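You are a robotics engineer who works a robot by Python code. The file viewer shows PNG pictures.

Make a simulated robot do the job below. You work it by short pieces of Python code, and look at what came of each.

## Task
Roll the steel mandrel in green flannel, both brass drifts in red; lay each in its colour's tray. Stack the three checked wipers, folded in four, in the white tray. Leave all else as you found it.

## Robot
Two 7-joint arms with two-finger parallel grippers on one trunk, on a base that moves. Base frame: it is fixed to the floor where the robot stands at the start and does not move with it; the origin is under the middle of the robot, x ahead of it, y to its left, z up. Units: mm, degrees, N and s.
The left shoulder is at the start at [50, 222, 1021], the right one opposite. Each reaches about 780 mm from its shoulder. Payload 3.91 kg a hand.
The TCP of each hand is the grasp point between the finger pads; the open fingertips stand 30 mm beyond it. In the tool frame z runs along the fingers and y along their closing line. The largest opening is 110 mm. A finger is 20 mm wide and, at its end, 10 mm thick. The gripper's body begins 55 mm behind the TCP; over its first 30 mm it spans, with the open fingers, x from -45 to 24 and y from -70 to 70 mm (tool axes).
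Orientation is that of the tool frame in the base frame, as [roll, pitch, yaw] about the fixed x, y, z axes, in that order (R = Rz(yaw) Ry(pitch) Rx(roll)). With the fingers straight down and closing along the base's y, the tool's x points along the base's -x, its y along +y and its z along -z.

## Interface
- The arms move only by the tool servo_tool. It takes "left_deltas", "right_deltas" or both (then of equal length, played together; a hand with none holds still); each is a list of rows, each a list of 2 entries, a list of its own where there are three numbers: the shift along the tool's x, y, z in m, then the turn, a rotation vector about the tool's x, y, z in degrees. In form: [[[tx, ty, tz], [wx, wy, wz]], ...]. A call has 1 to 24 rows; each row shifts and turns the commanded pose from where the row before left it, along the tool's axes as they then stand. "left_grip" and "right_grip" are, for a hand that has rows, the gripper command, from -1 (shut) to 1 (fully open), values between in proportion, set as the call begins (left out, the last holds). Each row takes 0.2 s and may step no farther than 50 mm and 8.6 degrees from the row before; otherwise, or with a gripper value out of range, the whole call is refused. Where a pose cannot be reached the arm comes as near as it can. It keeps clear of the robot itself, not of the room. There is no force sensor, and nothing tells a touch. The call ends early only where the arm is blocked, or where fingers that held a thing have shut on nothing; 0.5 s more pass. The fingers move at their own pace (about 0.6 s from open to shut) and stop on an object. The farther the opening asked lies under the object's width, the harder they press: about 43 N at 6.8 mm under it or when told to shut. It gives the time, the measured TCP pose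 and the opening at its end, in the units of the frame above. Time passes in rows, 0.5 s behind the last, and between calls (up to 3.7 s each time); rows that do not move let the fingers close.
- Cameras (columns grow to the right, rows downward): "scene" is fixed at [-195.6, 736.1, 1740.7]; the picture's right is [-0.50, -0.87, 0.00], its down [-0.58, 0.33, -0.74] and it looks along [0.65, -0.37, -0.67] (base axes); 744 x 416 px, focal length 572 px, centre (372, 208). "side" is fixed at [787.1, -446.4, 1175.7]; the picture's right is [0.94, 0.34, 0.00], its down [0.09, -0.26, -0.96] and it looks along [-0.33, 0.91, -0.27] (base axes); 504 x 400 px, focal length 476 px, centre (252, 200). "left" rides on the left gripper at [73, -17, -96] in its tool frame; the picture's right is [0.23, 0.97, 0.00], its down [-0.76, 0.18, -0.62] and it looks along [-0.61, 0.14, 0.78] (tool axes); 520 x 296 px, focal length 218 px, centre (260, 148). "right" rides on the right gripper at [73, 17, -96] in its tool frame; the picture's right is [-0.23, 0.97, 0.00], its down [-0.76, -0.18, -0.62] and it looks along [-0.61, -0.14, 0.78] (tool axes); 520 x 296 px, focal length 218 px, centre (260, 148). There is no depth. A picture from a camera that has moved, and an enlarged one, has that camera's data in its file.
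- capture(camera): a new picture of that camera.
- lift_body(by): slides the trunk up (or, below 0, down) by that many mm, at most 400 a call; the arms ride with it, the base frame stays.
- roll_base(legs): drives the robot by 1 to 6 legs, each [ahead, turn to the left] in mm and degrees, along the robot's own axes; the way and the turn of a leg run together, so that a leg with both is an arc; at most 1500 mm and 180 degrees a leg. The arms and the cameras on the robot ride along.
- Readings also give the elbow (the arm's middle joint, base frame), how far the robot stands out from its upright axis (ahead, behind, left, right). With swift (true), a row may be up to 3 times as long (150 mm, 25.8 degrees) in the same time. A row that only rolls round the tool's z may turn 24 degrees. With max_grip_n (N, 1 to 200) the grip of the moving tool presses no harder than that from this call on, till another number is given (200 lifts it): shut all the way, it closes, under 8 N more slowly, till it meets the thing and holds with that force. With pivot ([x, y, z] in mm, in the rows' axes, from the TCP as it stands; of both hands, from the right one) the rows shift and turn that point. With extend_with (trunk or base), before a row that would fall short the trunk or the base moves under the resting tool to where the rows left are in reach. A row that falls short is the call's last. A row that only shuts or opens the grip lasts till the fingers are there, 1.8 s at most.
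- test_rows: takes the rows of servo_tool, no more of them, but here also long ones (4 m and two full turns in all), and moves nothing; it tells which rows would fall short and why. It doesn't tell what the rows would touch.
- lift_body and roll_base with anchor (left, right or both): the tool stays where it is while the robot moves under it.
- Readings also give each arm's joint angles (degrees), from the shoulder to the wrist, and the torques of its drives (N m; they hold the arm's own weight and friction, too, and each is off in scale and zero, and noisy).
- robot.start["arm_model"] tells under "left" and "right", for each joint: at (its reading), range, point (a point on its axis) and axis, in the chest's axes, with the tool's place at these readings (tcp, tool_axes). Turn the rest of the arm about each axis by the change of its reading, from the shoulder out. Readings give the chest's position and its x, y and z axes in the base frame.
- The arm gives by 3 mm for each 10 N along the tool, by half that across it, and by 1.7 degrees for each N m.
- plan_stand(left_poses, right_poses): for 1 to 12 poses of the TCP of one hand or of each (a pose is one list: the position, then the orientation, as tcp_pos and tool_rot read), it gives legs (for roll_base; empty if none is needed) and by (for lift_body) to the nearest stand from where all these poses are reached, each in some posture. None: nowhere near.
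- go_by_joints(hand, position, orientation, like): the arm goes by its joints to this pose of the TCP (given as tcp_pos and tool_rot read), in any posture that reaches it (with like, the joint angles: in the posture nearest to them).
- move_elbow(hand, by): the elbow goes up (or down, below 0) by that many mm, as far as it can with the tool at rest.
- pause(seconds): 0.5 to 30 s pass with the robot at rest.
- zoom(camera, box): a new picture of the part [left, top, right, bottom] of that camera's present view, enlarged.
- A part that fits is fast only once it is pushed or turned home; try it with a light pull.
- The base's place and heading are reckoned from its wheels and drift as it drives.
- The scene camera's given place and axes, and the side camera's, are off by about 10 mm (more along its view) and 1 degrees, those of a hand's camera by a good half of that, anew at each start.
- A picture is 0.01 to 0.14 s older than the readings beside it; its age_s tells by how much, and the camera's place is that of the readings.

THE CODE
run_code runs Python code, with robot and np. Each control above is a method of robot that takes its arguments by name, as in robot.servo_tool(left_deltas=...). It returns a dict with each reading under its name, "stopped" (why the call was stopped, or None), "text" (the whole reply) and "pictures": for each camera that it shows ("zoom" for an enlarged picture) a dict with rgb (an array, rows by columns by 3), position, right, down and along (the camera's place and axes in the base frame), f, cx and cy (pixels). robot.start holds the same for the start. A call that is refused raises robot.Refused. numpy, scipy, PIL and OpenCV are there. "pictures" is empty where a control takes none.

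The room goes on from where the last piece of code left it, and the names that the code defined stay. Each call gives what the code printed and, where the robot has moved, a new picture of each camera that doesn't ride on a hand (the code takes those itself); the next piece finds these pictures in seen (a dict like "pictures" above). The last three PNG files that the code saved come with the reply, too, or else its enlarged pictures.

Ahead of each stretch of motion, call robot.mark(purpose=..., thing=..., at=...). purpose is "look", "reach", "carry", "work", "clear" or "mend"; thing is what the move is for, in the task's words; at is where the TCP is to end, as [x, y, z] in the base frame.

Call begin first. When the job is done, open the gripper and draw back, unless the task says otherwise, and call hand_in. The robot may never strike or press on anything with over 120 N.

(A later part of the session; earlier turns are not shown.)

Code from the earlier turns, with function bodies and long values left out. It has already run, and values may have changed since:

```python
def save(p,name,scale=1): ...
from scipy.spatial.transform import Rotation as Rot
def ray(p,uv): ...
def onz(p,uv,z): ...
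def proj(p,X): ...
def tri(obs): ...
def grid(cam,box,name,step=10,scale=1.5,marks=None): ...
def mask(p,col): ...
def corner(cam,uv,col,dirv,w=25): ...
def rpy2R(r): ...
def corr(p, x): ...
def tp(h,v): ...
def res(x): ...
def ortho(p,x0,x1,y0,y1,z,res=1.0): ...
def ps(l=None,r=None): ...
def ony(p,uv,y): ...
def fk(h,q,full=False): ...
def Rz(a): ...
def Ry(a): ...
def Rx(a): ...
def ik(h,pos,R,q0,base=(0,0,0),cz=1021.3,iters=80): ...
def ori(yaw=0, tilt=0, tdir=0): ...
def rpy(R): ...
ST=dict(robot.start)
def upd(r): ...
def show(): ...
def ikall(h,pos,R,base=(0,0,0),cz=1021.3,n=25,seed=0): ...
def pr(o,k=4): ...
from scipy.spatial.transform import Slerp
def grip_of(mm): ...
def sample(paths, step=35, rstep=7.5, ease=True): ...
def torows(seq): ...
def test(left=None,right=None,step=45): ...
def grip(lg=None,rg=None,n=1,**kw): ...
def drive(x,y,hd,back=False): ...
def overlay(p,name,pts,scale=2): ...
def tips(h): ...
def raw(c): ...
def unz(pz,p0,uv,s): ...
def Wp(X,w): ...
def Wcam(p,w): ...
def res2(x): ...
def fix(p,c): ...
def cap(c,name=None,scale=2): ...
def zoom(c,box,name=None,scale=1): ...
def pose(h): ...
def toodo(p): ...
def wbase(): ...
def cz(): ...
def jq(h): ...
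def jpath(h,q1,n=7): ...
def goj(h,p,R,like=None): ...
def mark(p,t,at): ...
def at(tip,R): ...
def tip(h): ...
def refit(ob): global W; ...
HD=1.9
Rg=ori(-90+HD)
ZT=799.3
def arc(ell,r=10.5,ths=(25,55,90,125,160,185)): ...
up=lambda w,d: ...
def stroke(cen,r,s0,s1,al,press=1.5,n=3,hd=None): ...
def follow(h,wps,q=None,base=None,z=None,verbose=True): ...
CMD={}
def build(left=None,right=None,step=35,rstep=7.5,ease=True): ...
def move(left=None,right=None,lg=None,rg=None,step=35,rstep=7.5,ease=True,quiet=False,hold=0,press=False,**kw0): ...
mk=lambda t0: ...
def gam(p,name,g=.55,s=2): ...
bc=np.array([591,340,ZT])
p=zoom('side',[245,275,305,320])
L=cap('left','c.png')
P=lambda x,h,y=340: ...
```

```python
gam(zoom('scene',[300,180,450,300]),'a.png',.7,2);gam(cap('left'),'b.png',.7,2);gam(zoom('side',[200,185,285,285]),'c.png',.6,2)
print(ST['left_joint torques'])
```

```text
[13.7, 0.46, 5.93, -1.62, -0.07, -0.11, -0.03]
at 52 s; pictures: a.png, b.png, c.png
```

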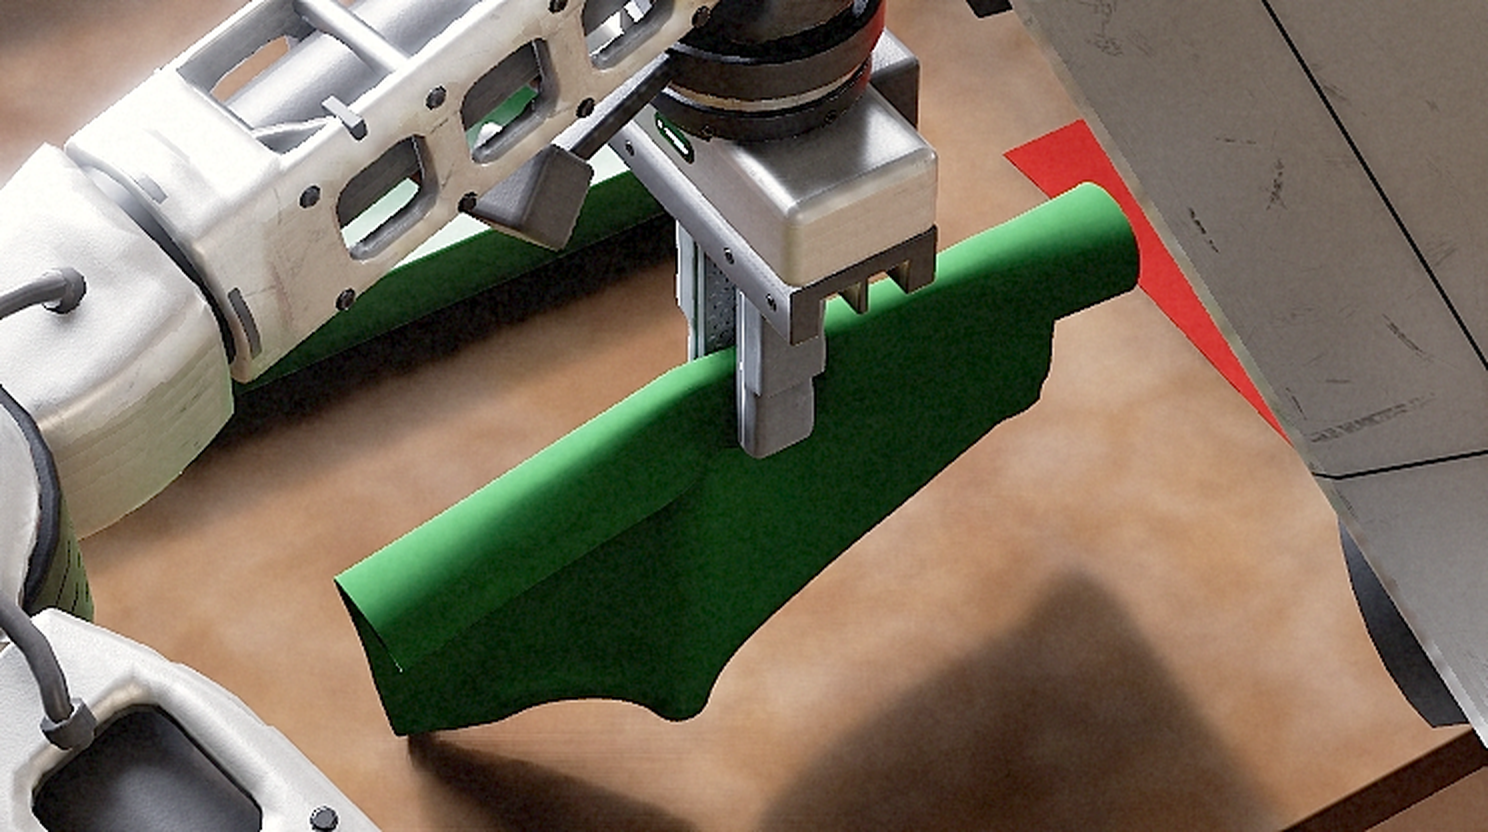

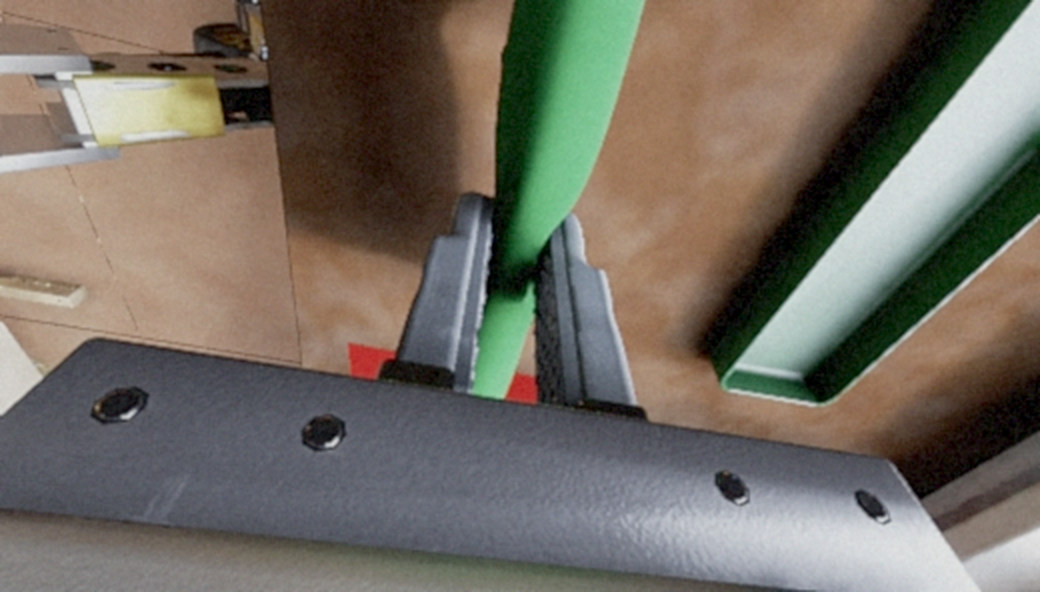

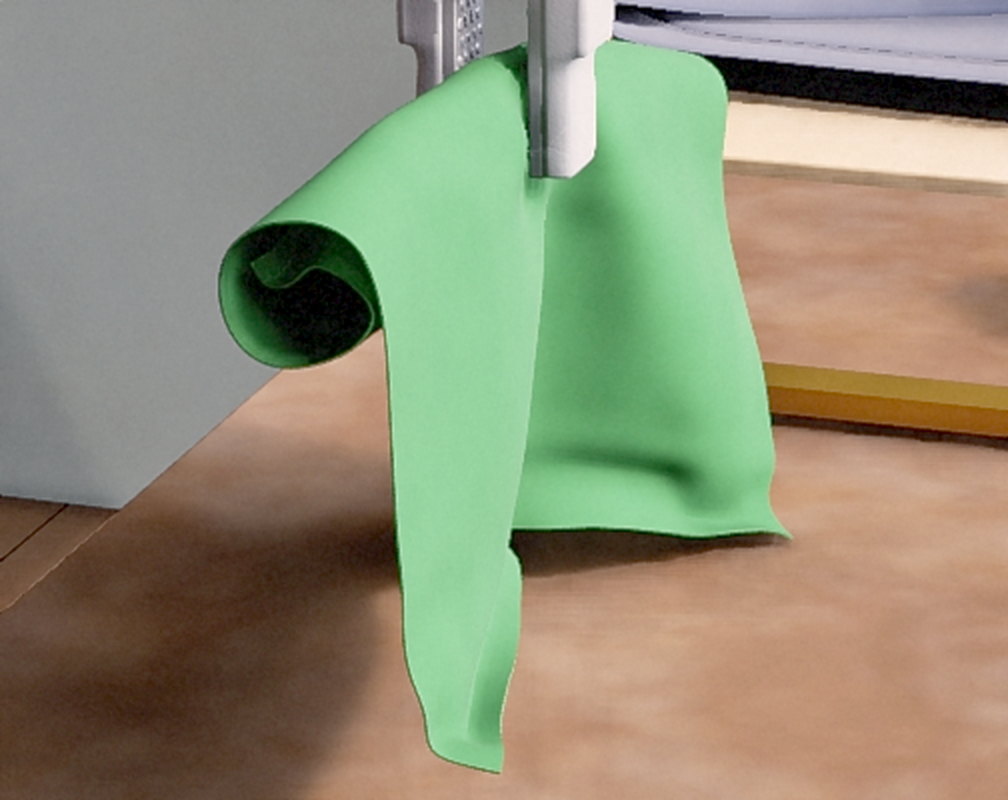

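```python
move(left=[at(P(505,102),Rg),at(P(550,55),Rg),at(P(595,24),Rg),at(P(616,12),Rg)],step=22)
gam(zoom('side',[190,200,350,330]),'b.png',.7,2);gam(cap('left'),'a.png',.7,2);gam(zoom('scene',[270,190,430,320]),'c.png',.7,2)
```

```text
left tip [615.6 341.5 811.2] err [-0.4  0.5 -0.1] rot err 0.3 open 15.4 q [ 91.  10. -90.  66.  91. -91. -34.] el [429.0, 558.0, 1027.0]
at 54 s; pictures: scene, side, b.png, a.png, c.png
```

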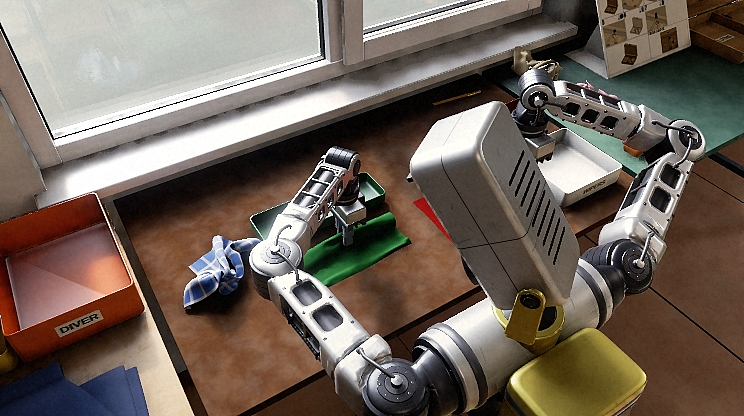

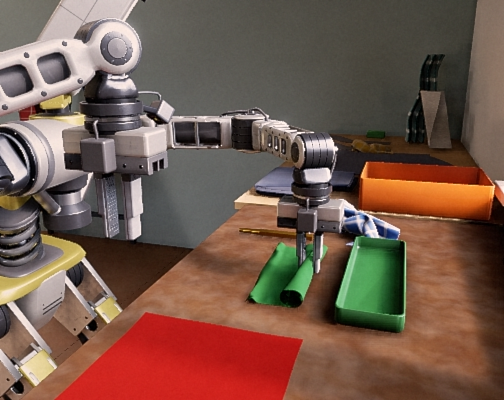

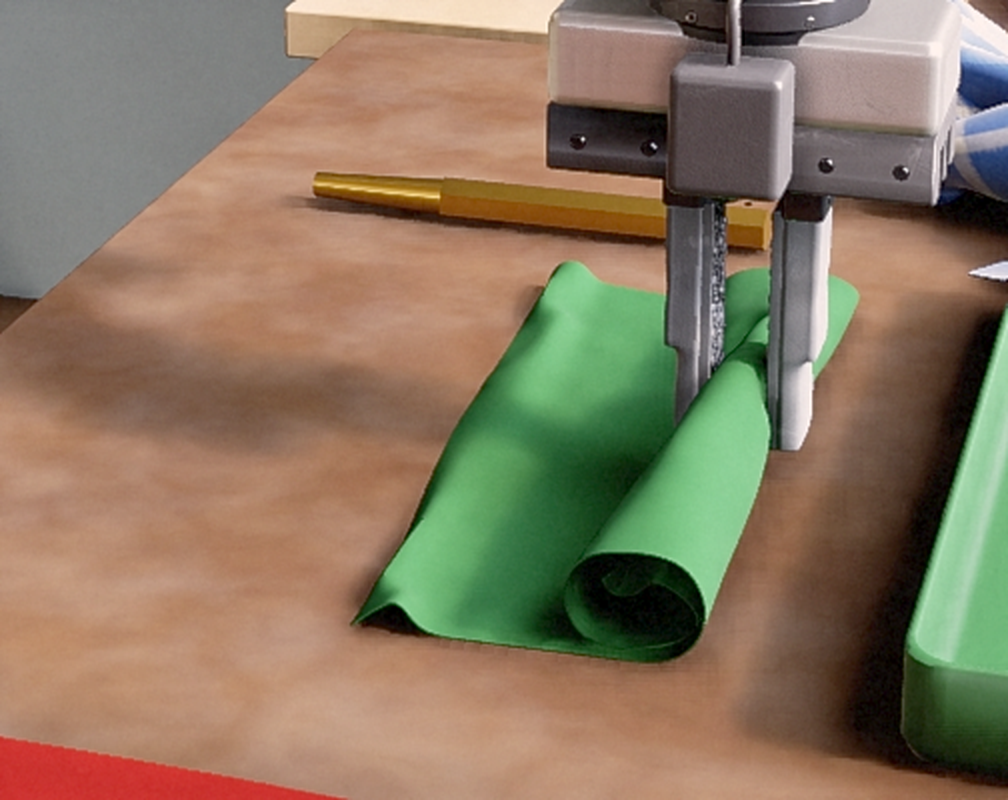

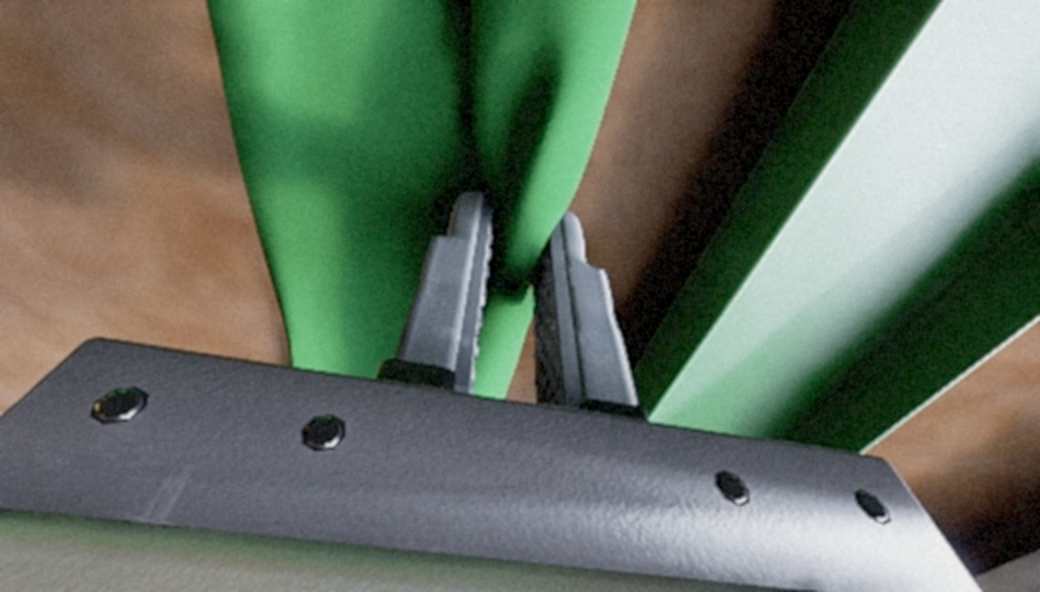

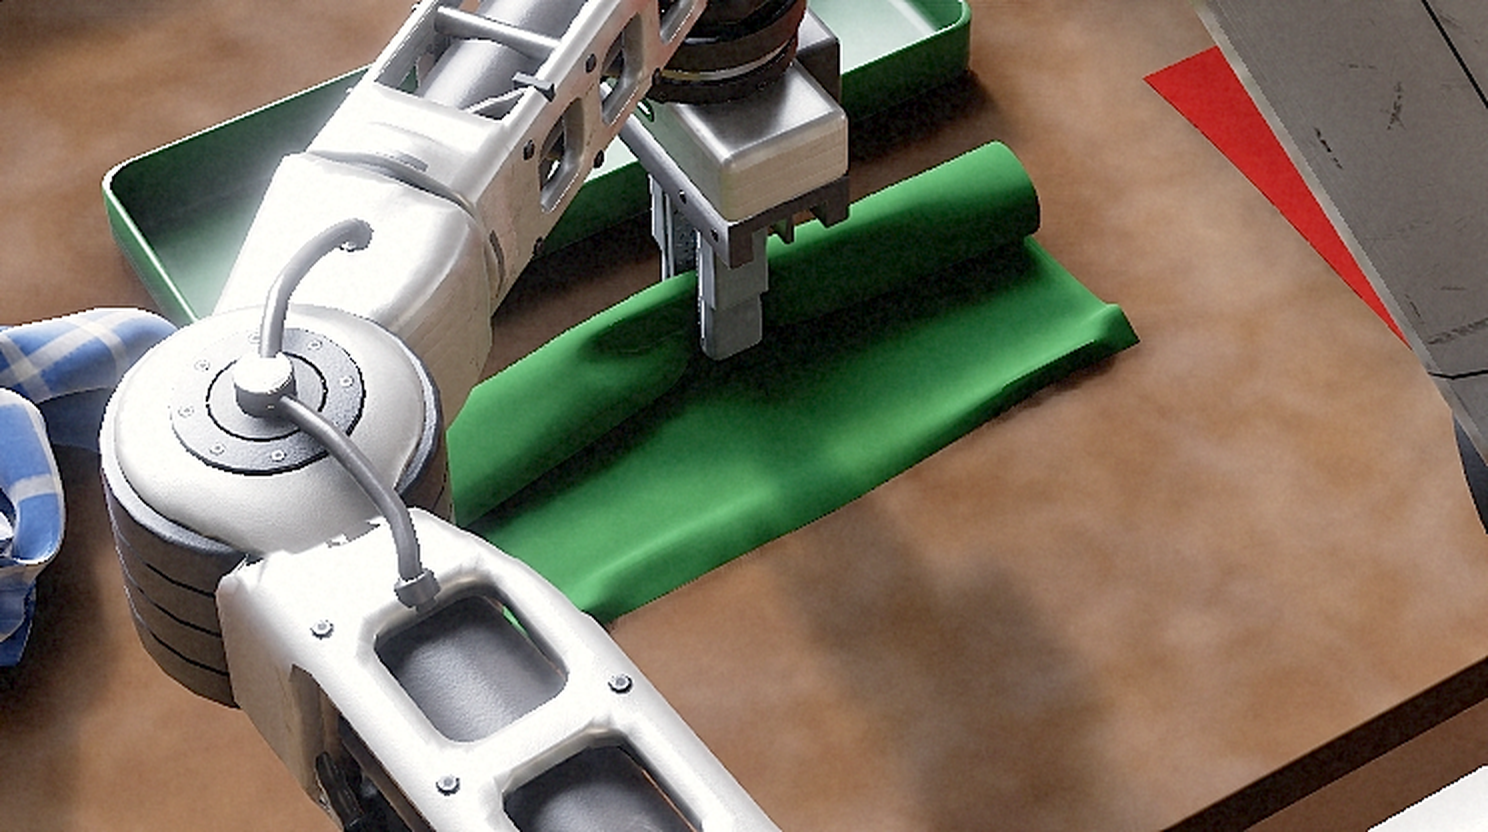

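```python
move(left=[at(P(617,4.5),Rg)],step=8)
grip(lg=38,max_grip_n=200)
mark('clear','green flannel roll',P(617,80))
move(left=[at(P(617,48),Rg)],step=20)
p=zoom('side',[220,220,360,330]);gam(p,'b.png',.7,2);L=cap('left');gam(L,'a.png',.7,2)
s1=stroke(P(616,11),11,45,2,24,n=3);s2=stroke(P(573,11),11,45,2,24,n=3);s3=stroke(P(530,11),11,45,2,24,n=3)
follow('left',[(s1[0][0]+[0,0,40],s1[0][1])]+s1+s2+s3)
test([(s1[0][0]+[0,0,40],s1[0][1])]+s1+s2+s3)
```

```text
left tip [617.3 340.6 805.2] err [ 0.3 -0.3  1.4] rot err 0.3 open 15.4 q [ 91.  10. -90.  66.  90. -90. -35.] el [429.0, 558.0, 1023.0]
open 38.5 19.8 None
left tip [617.1 340.8 847.9] err [0.2 0.2 0.6] rot err 0.6 open 38.5 q [ 95.  10. -89.  65.  94. -94. -35.] el [428.0, 557.0, 1047.0]
   [638. 342. 862.] [ 103.   15. -120.  106.   26.  -76.  -64.] 0.1 [ 419.  586. 1077.]
   [638. 342. 822.] [  98.   13. -122.  103.   21.  -76.  -62.] 0.1 [ 425.  579. 1049.]
   [597. 340. 831.] [ 100.   14. -122.  113.   21.  -83.  -59.] 0.1 [ 423.  582. 1057.]
   [555. 339. 840.] [ 101.   13. -122.  121.   23.  -91.  -56.] 0.1 [ 423.  578. 1064.]
   [595. 340. 822.] [  98.   14. -123.  112.   20.  -83.  -58.] 0.1 [ 424.  580. 1051.]
   [554. 339. 831.] [ 100.   13. -122.  120.   22.  -91.  -56.] 0.1 [ 424.  577. 1057.]
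   [512. 337. 840.] [ 100.   11. -122.  128.   24.  -99.  -52.] 0.1 [ 426.  566. 1062.]
   [552. 339. 822.] [  98.   12. -123.  120.   20.  -92.  -55.] 0.1 [ 426.  575. 1050.]
   [511. 337. 831.] [  99.   10. -122.  127.   23. -100.  -51.] 0.1 [ 427.  564. 1054.]
   [469. 336. 840.] [ 100.    7. -122.  134.   26. -108.  -46.] 0.2 [ 429.  544. 1059.]
every row is in reach
at 56 s; pictures: scene, side, b.png, a.png
```

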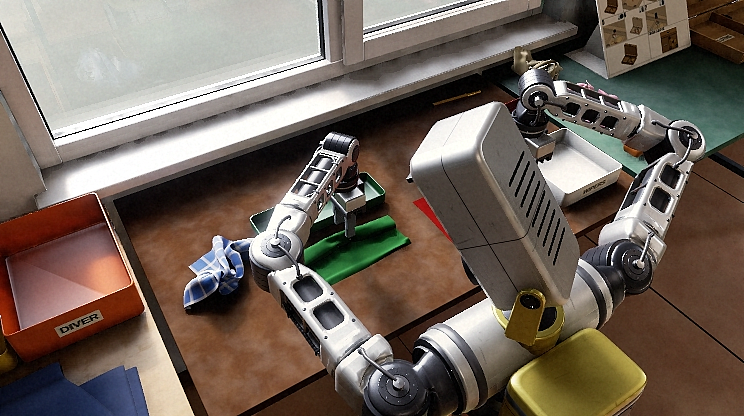

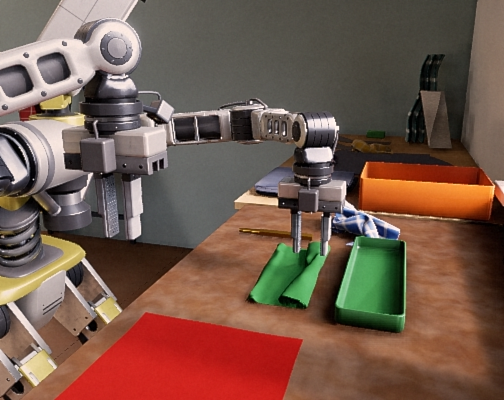

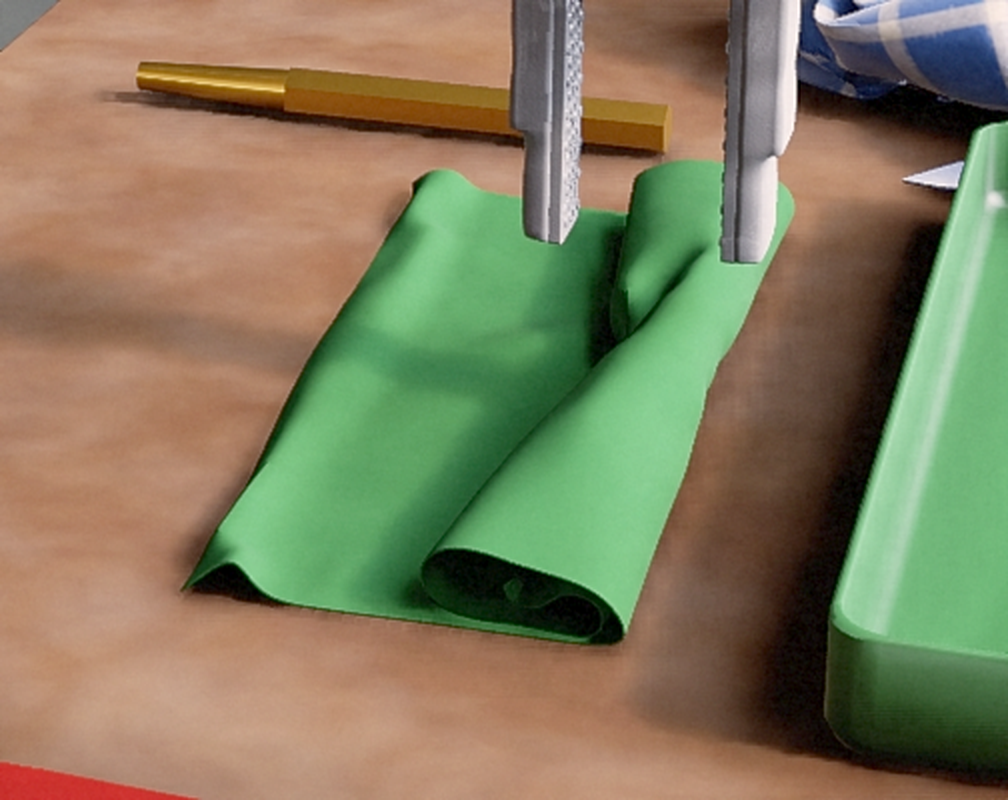

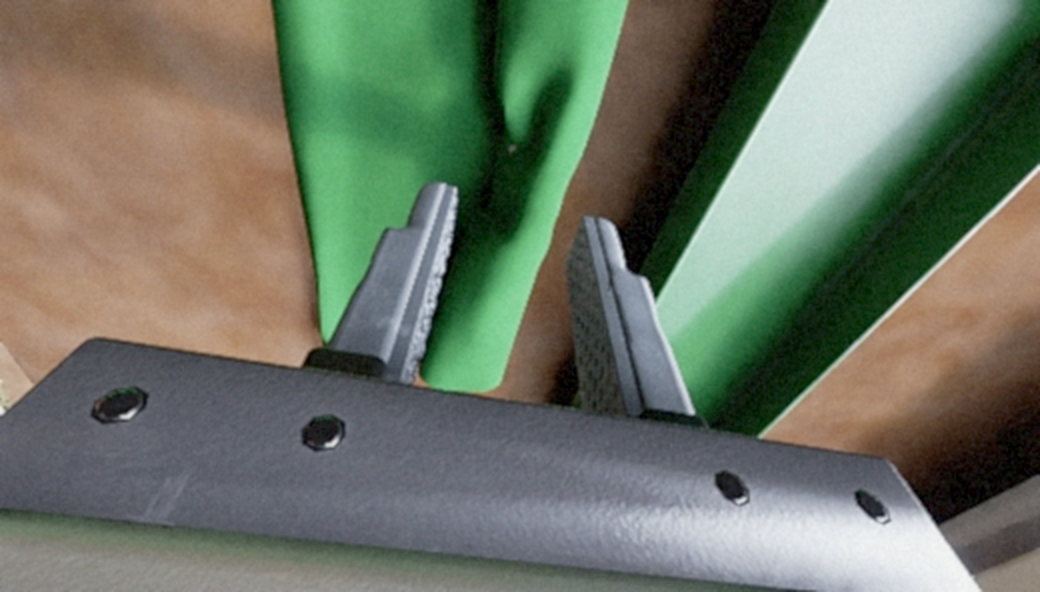

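```python
gam(zoom('left',[210,20,320,140]),'a.png',.6,2);gam(zoom('side',[285,245,335,290]),'b.png',.6,2);gam(zoom('scene',[310,205,410,275]),'c.png',.6,2)
```

```text
at 56 s; pictures: a.png, b.png, c.png
```

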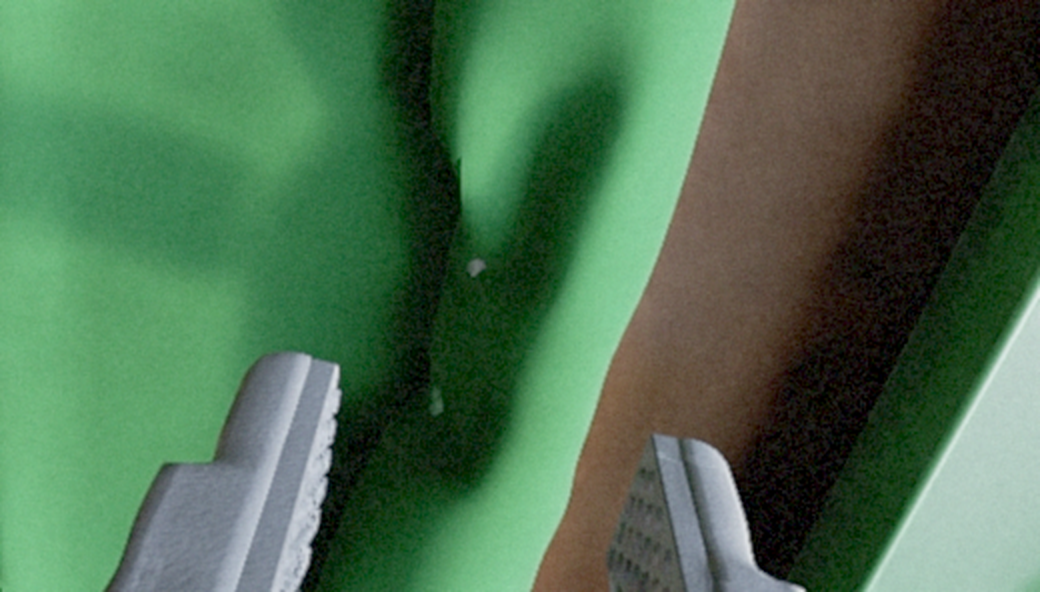

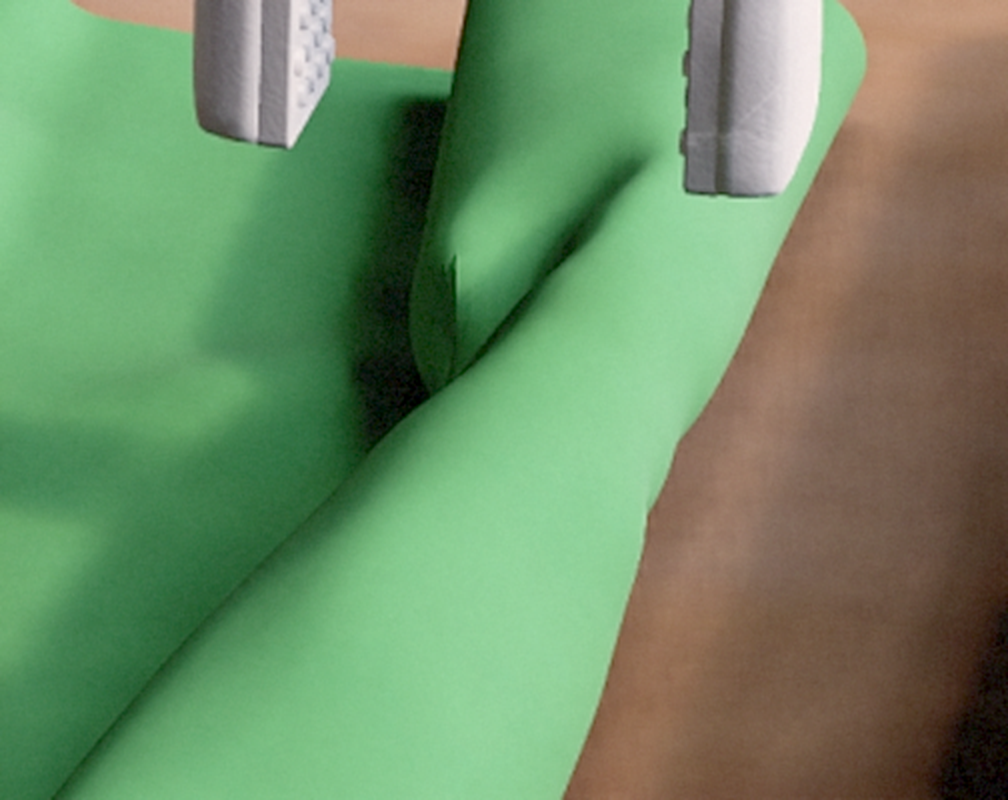

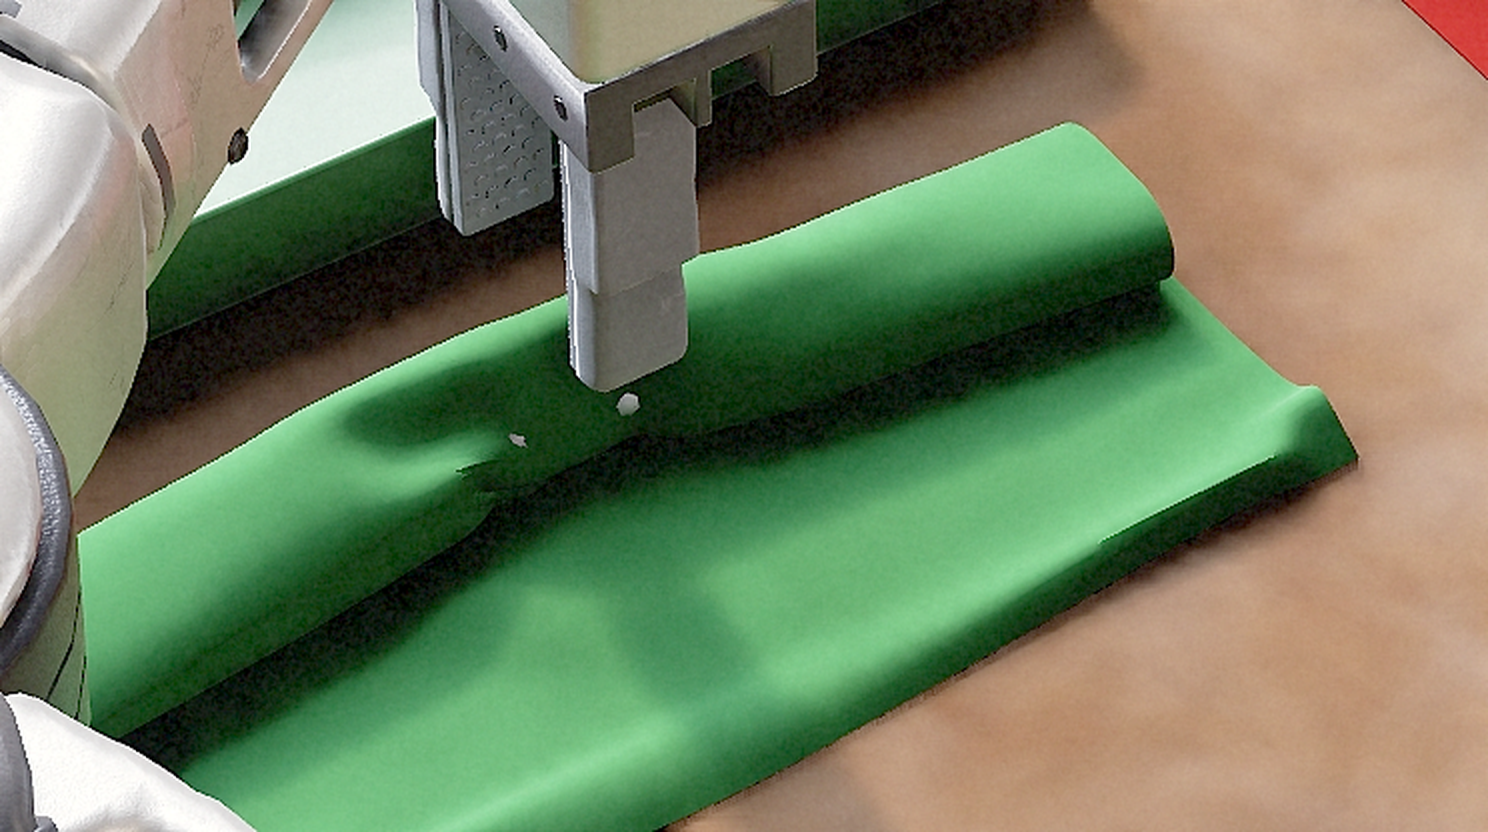

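```python
s1=stroke(P(616,11),10,39,2,24,press=1.0,n=3)
Rb=s1[0][1]
mark('work','green flannel roll',s1[-1][0])
move(left=[((622,341,885),Slerp([0,1],Rot.from_matrix([Rg,Rb]))(.5).as_matrix()),(s1[0][0]+[0,0,32],Rb),(s1[0][0]+[0,0,10],Rb)],lg=80,step=20,rstep=8.3)
move(left=[s1[0]],step=6,press=True)
gam(zoom('side',[200,200,360,330]),'b.png',.7,2);L=cap('left');gam(L,'a.png',.7,2)
```

```text
left tip [659.8 342.3 821.6] err [ 0.5 -0.1 -0.1] rot err 0.5 open 79.6 q [ 103.   11. -126.  105.   24.  -75.  -58.] el [422.0, 566.0, 1077.0]
left tip [659.2 342.4 813.2] err [-0.2  0.1  1.3] rot err 0.3 open 79.6 q [ 102.   11. -127.  105.   23.  -75.  -57.] el [424.0, 565.0, 1069.0]
at 61 s; pictures: scene, side, b.png, a.png
```

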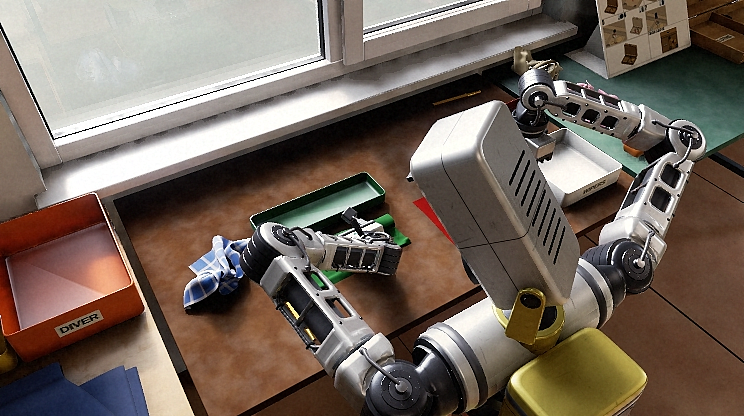

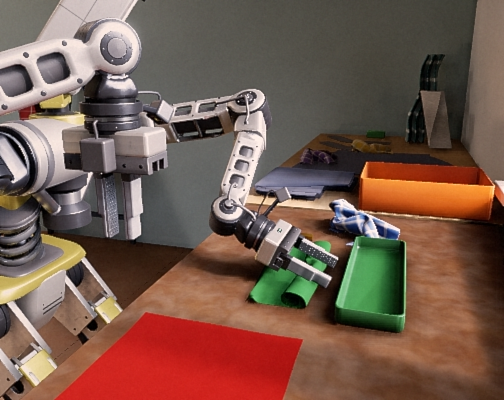

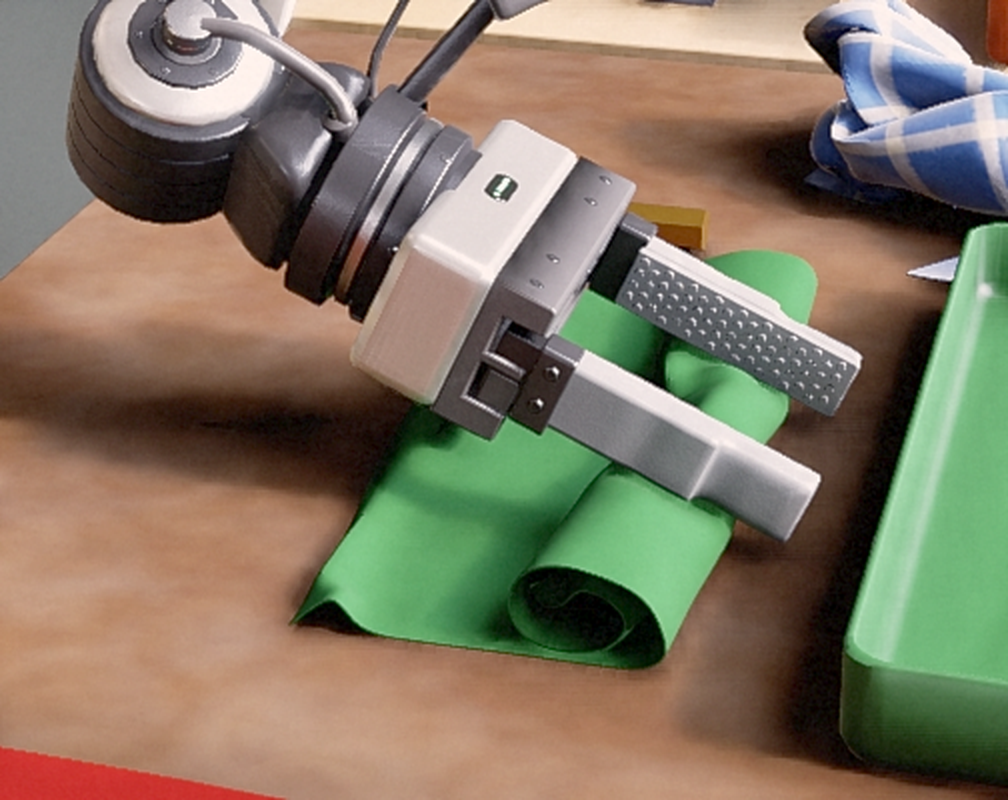

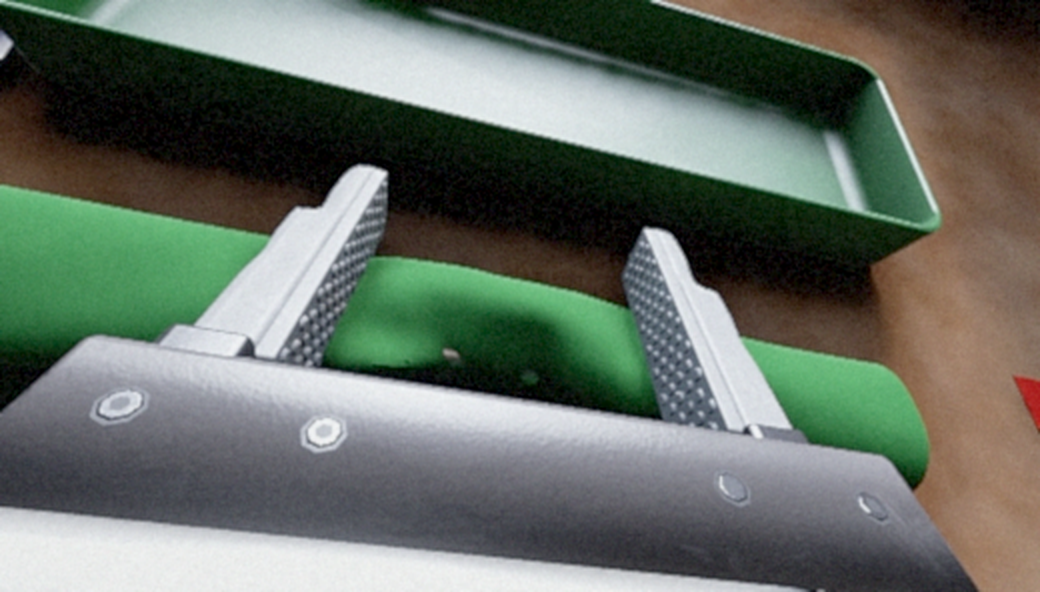

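```python
move(left=s1[1:],step=12,press=True)
p=zoom('side',[200,200,360,330]);gam(p,'b.png',.7,2);L=cap('left');gam(L,'a.png',.7,2)
```

```text
left tip [588.4 340.1 827.2] err [-0.2  0.1  0.3] rot err 0.3 open 79.6 q [ 104.   11. -125.  120.   24.  -88.  -53.] el [422.0, 566.0, 1079.0]
at 63 s; pictures: scene, side, b.png, a.png
```

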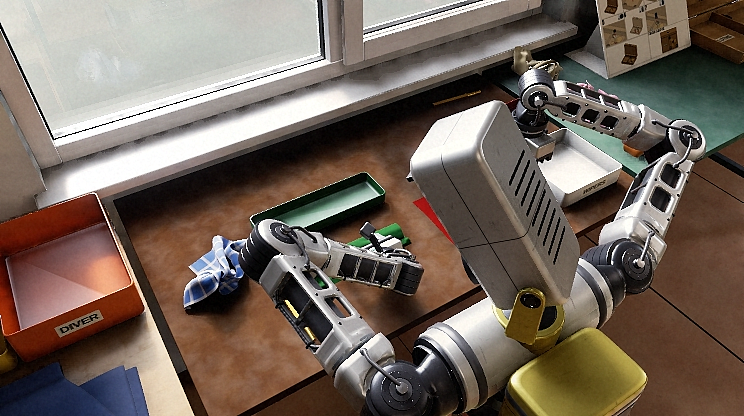

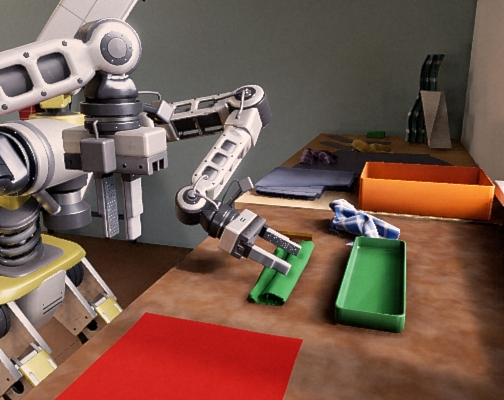

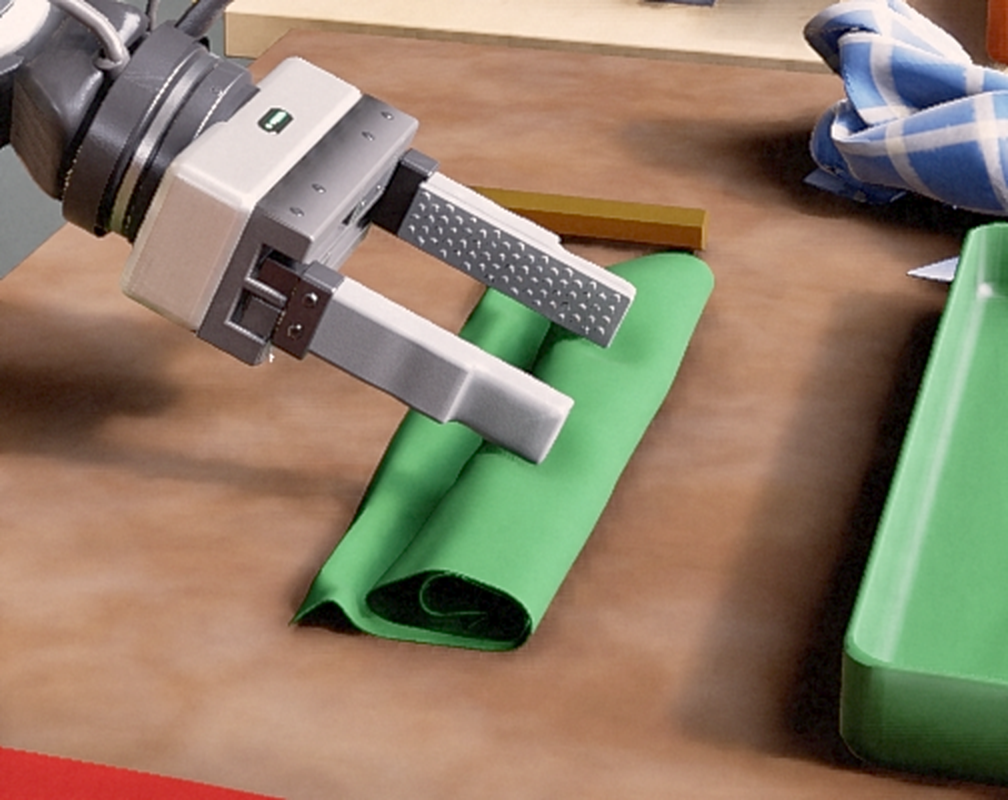

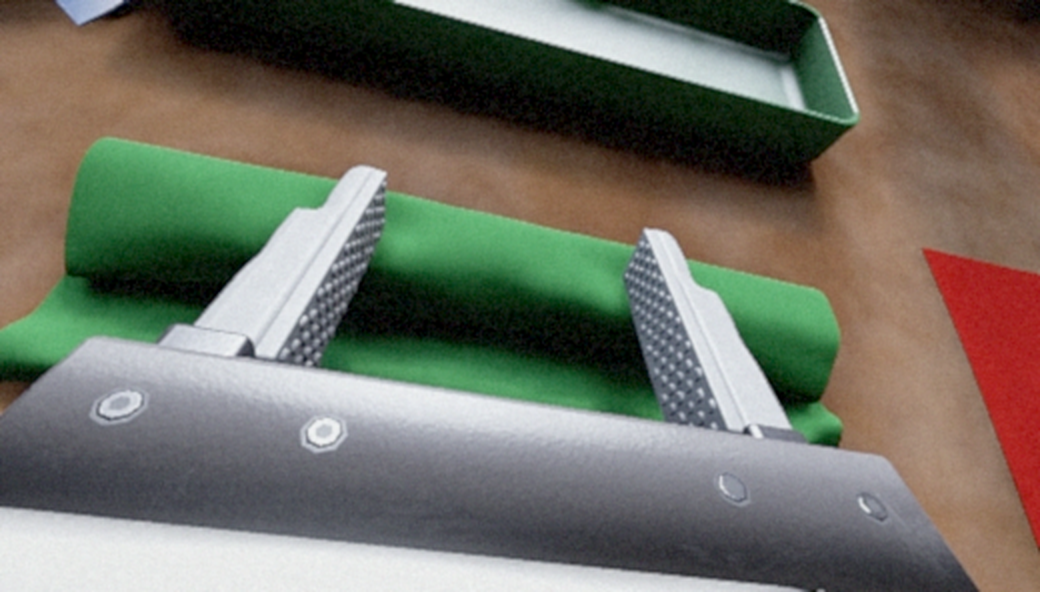

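```python
L=cap('left');print([onz(L,uv,ZT+12) for uv in [(150,84),(260,105),(380,137)]],[onz(p,(u/2,v/2),ZT+10) for u,v in [(368,605),(530,620)]],onz(p,(292/2,622/2),ZT+1))
s2=stroke(P(580,11),10,38,3,24,press=1.2,n=3);nb=Rb[:,0]
mark('work','green flannel roll',s2[-1][0])
cur=CMD['left'][0]
move(left=[(cur+12*nb,Rb),(s2[0][0]+13*nb,Rb),(s2[0][0]+4*nb,Rb),s2[0]],step=12,press=True)
move(left=s2[1:],step=12,press=True)
p=zoom('side',[200,200,360,330]);gam(p,'b.png',.7,2);L=cap('left');gam(L,'a.png',.7,2)
```

```text
[array([606. , 416.4, 811.3]), array([610.8, 338.2, 811.3]), array([607.8, 239.4, 811.3])] [array([562.9, 211.6, 809.3]), array([605.4, 217.8, 809.3])] [541.3 212.1 800.3]
left tip [622.5 341.  814.3] err [ 0.1 -0.   2.2] rot err 0.3 open 79.6 q [ 102.   11. -126.  112.   22.  -82.  -54.] el [424.1, 566.0, 1071.0]
left tip [553.7 339.1 826.2] err [-1.7  0.3 -0.1] rot err 0.2 open 79.6 q [ 103.   10. -124.  125.   24.  -95.  -50.] el [424.0, 560.0, 1074.0]
at 66 s; pictures: scene, side, b.png, a.png
```

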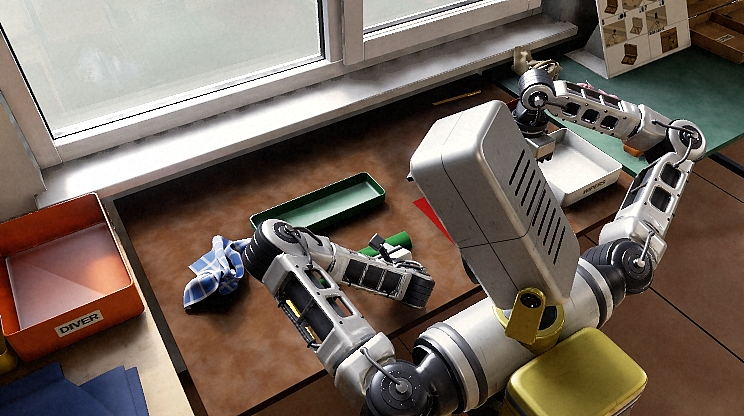

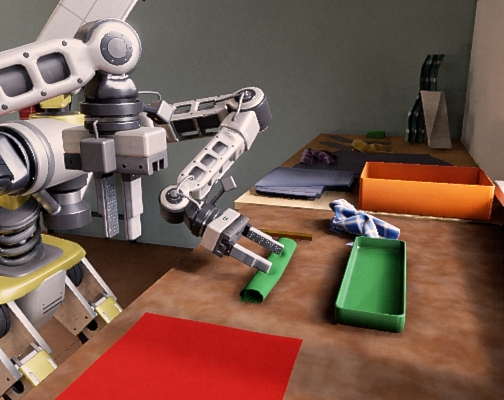

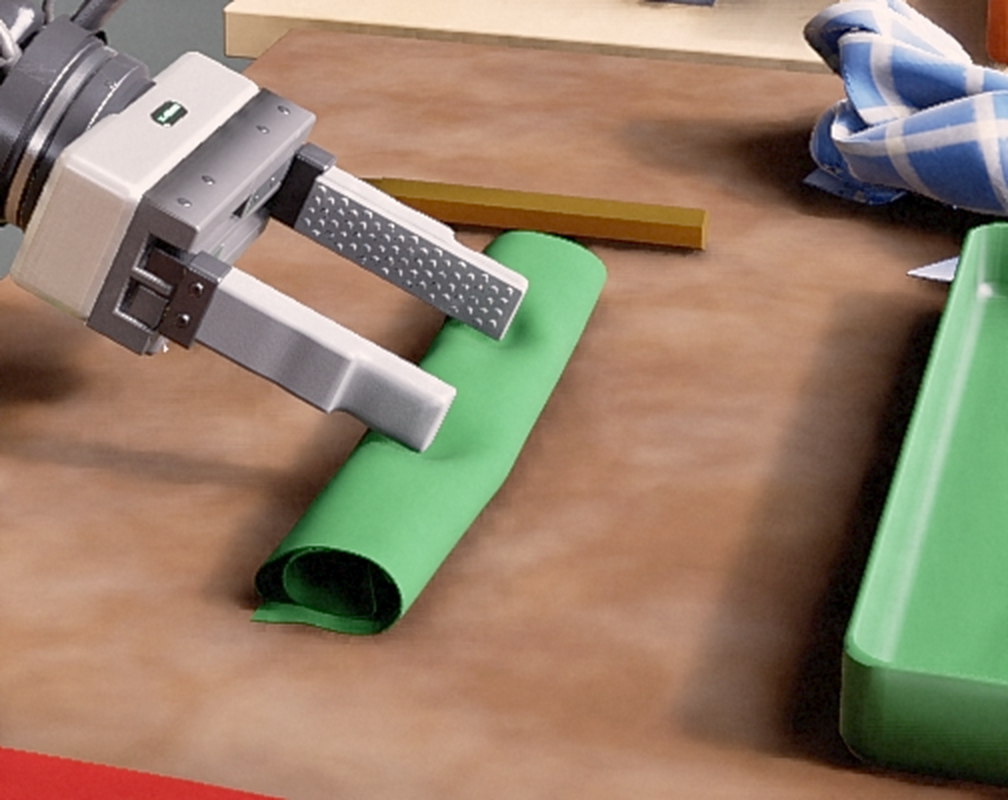

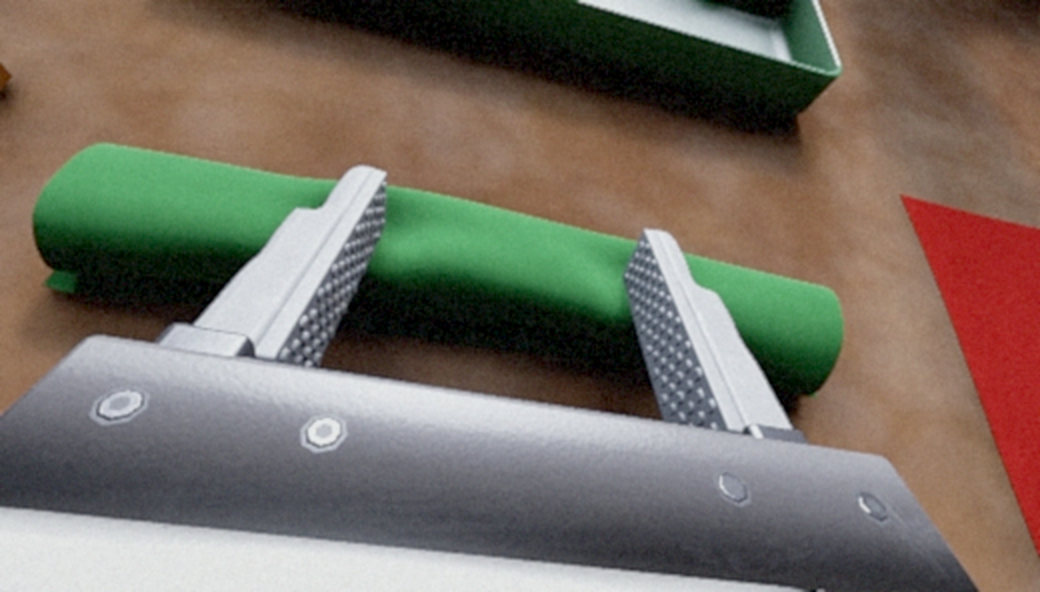

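```python
cur=CMD['left'][0];bc=P(550,0)
mark('reach','green flannel roll',bc+[0,0,33])
move(left=[(cur+14*nb,Rb),(cur+[8,0,42],Slerp([0,1],Rot.from_matrix([Rb,Rg]))(.3).as_matrix()),at(bc+[0,0,50],Rg)],lg=None,step=20,rstep=8.3)
p=zoom('side',[200,220,330,330]);gam(p,'b.png',.7,2);L=cap('left');ortho(L,480,640,200,420,ZT+14,.3).save('a.png')
gam(zoom('side',[230,280,275,315]),'c.png',.55,2)
```

```text
left tip [549.1 338.7 849.1] err [-1.   0.1 -0.2] rot err 0.4 open 79.6 q [ 90.  17. -81.  87.  90. -99. -20.] el [422.0, 593.0, 1022.0]
at 70 s; pictures: scene, side, b.png, a.png, c.png
```

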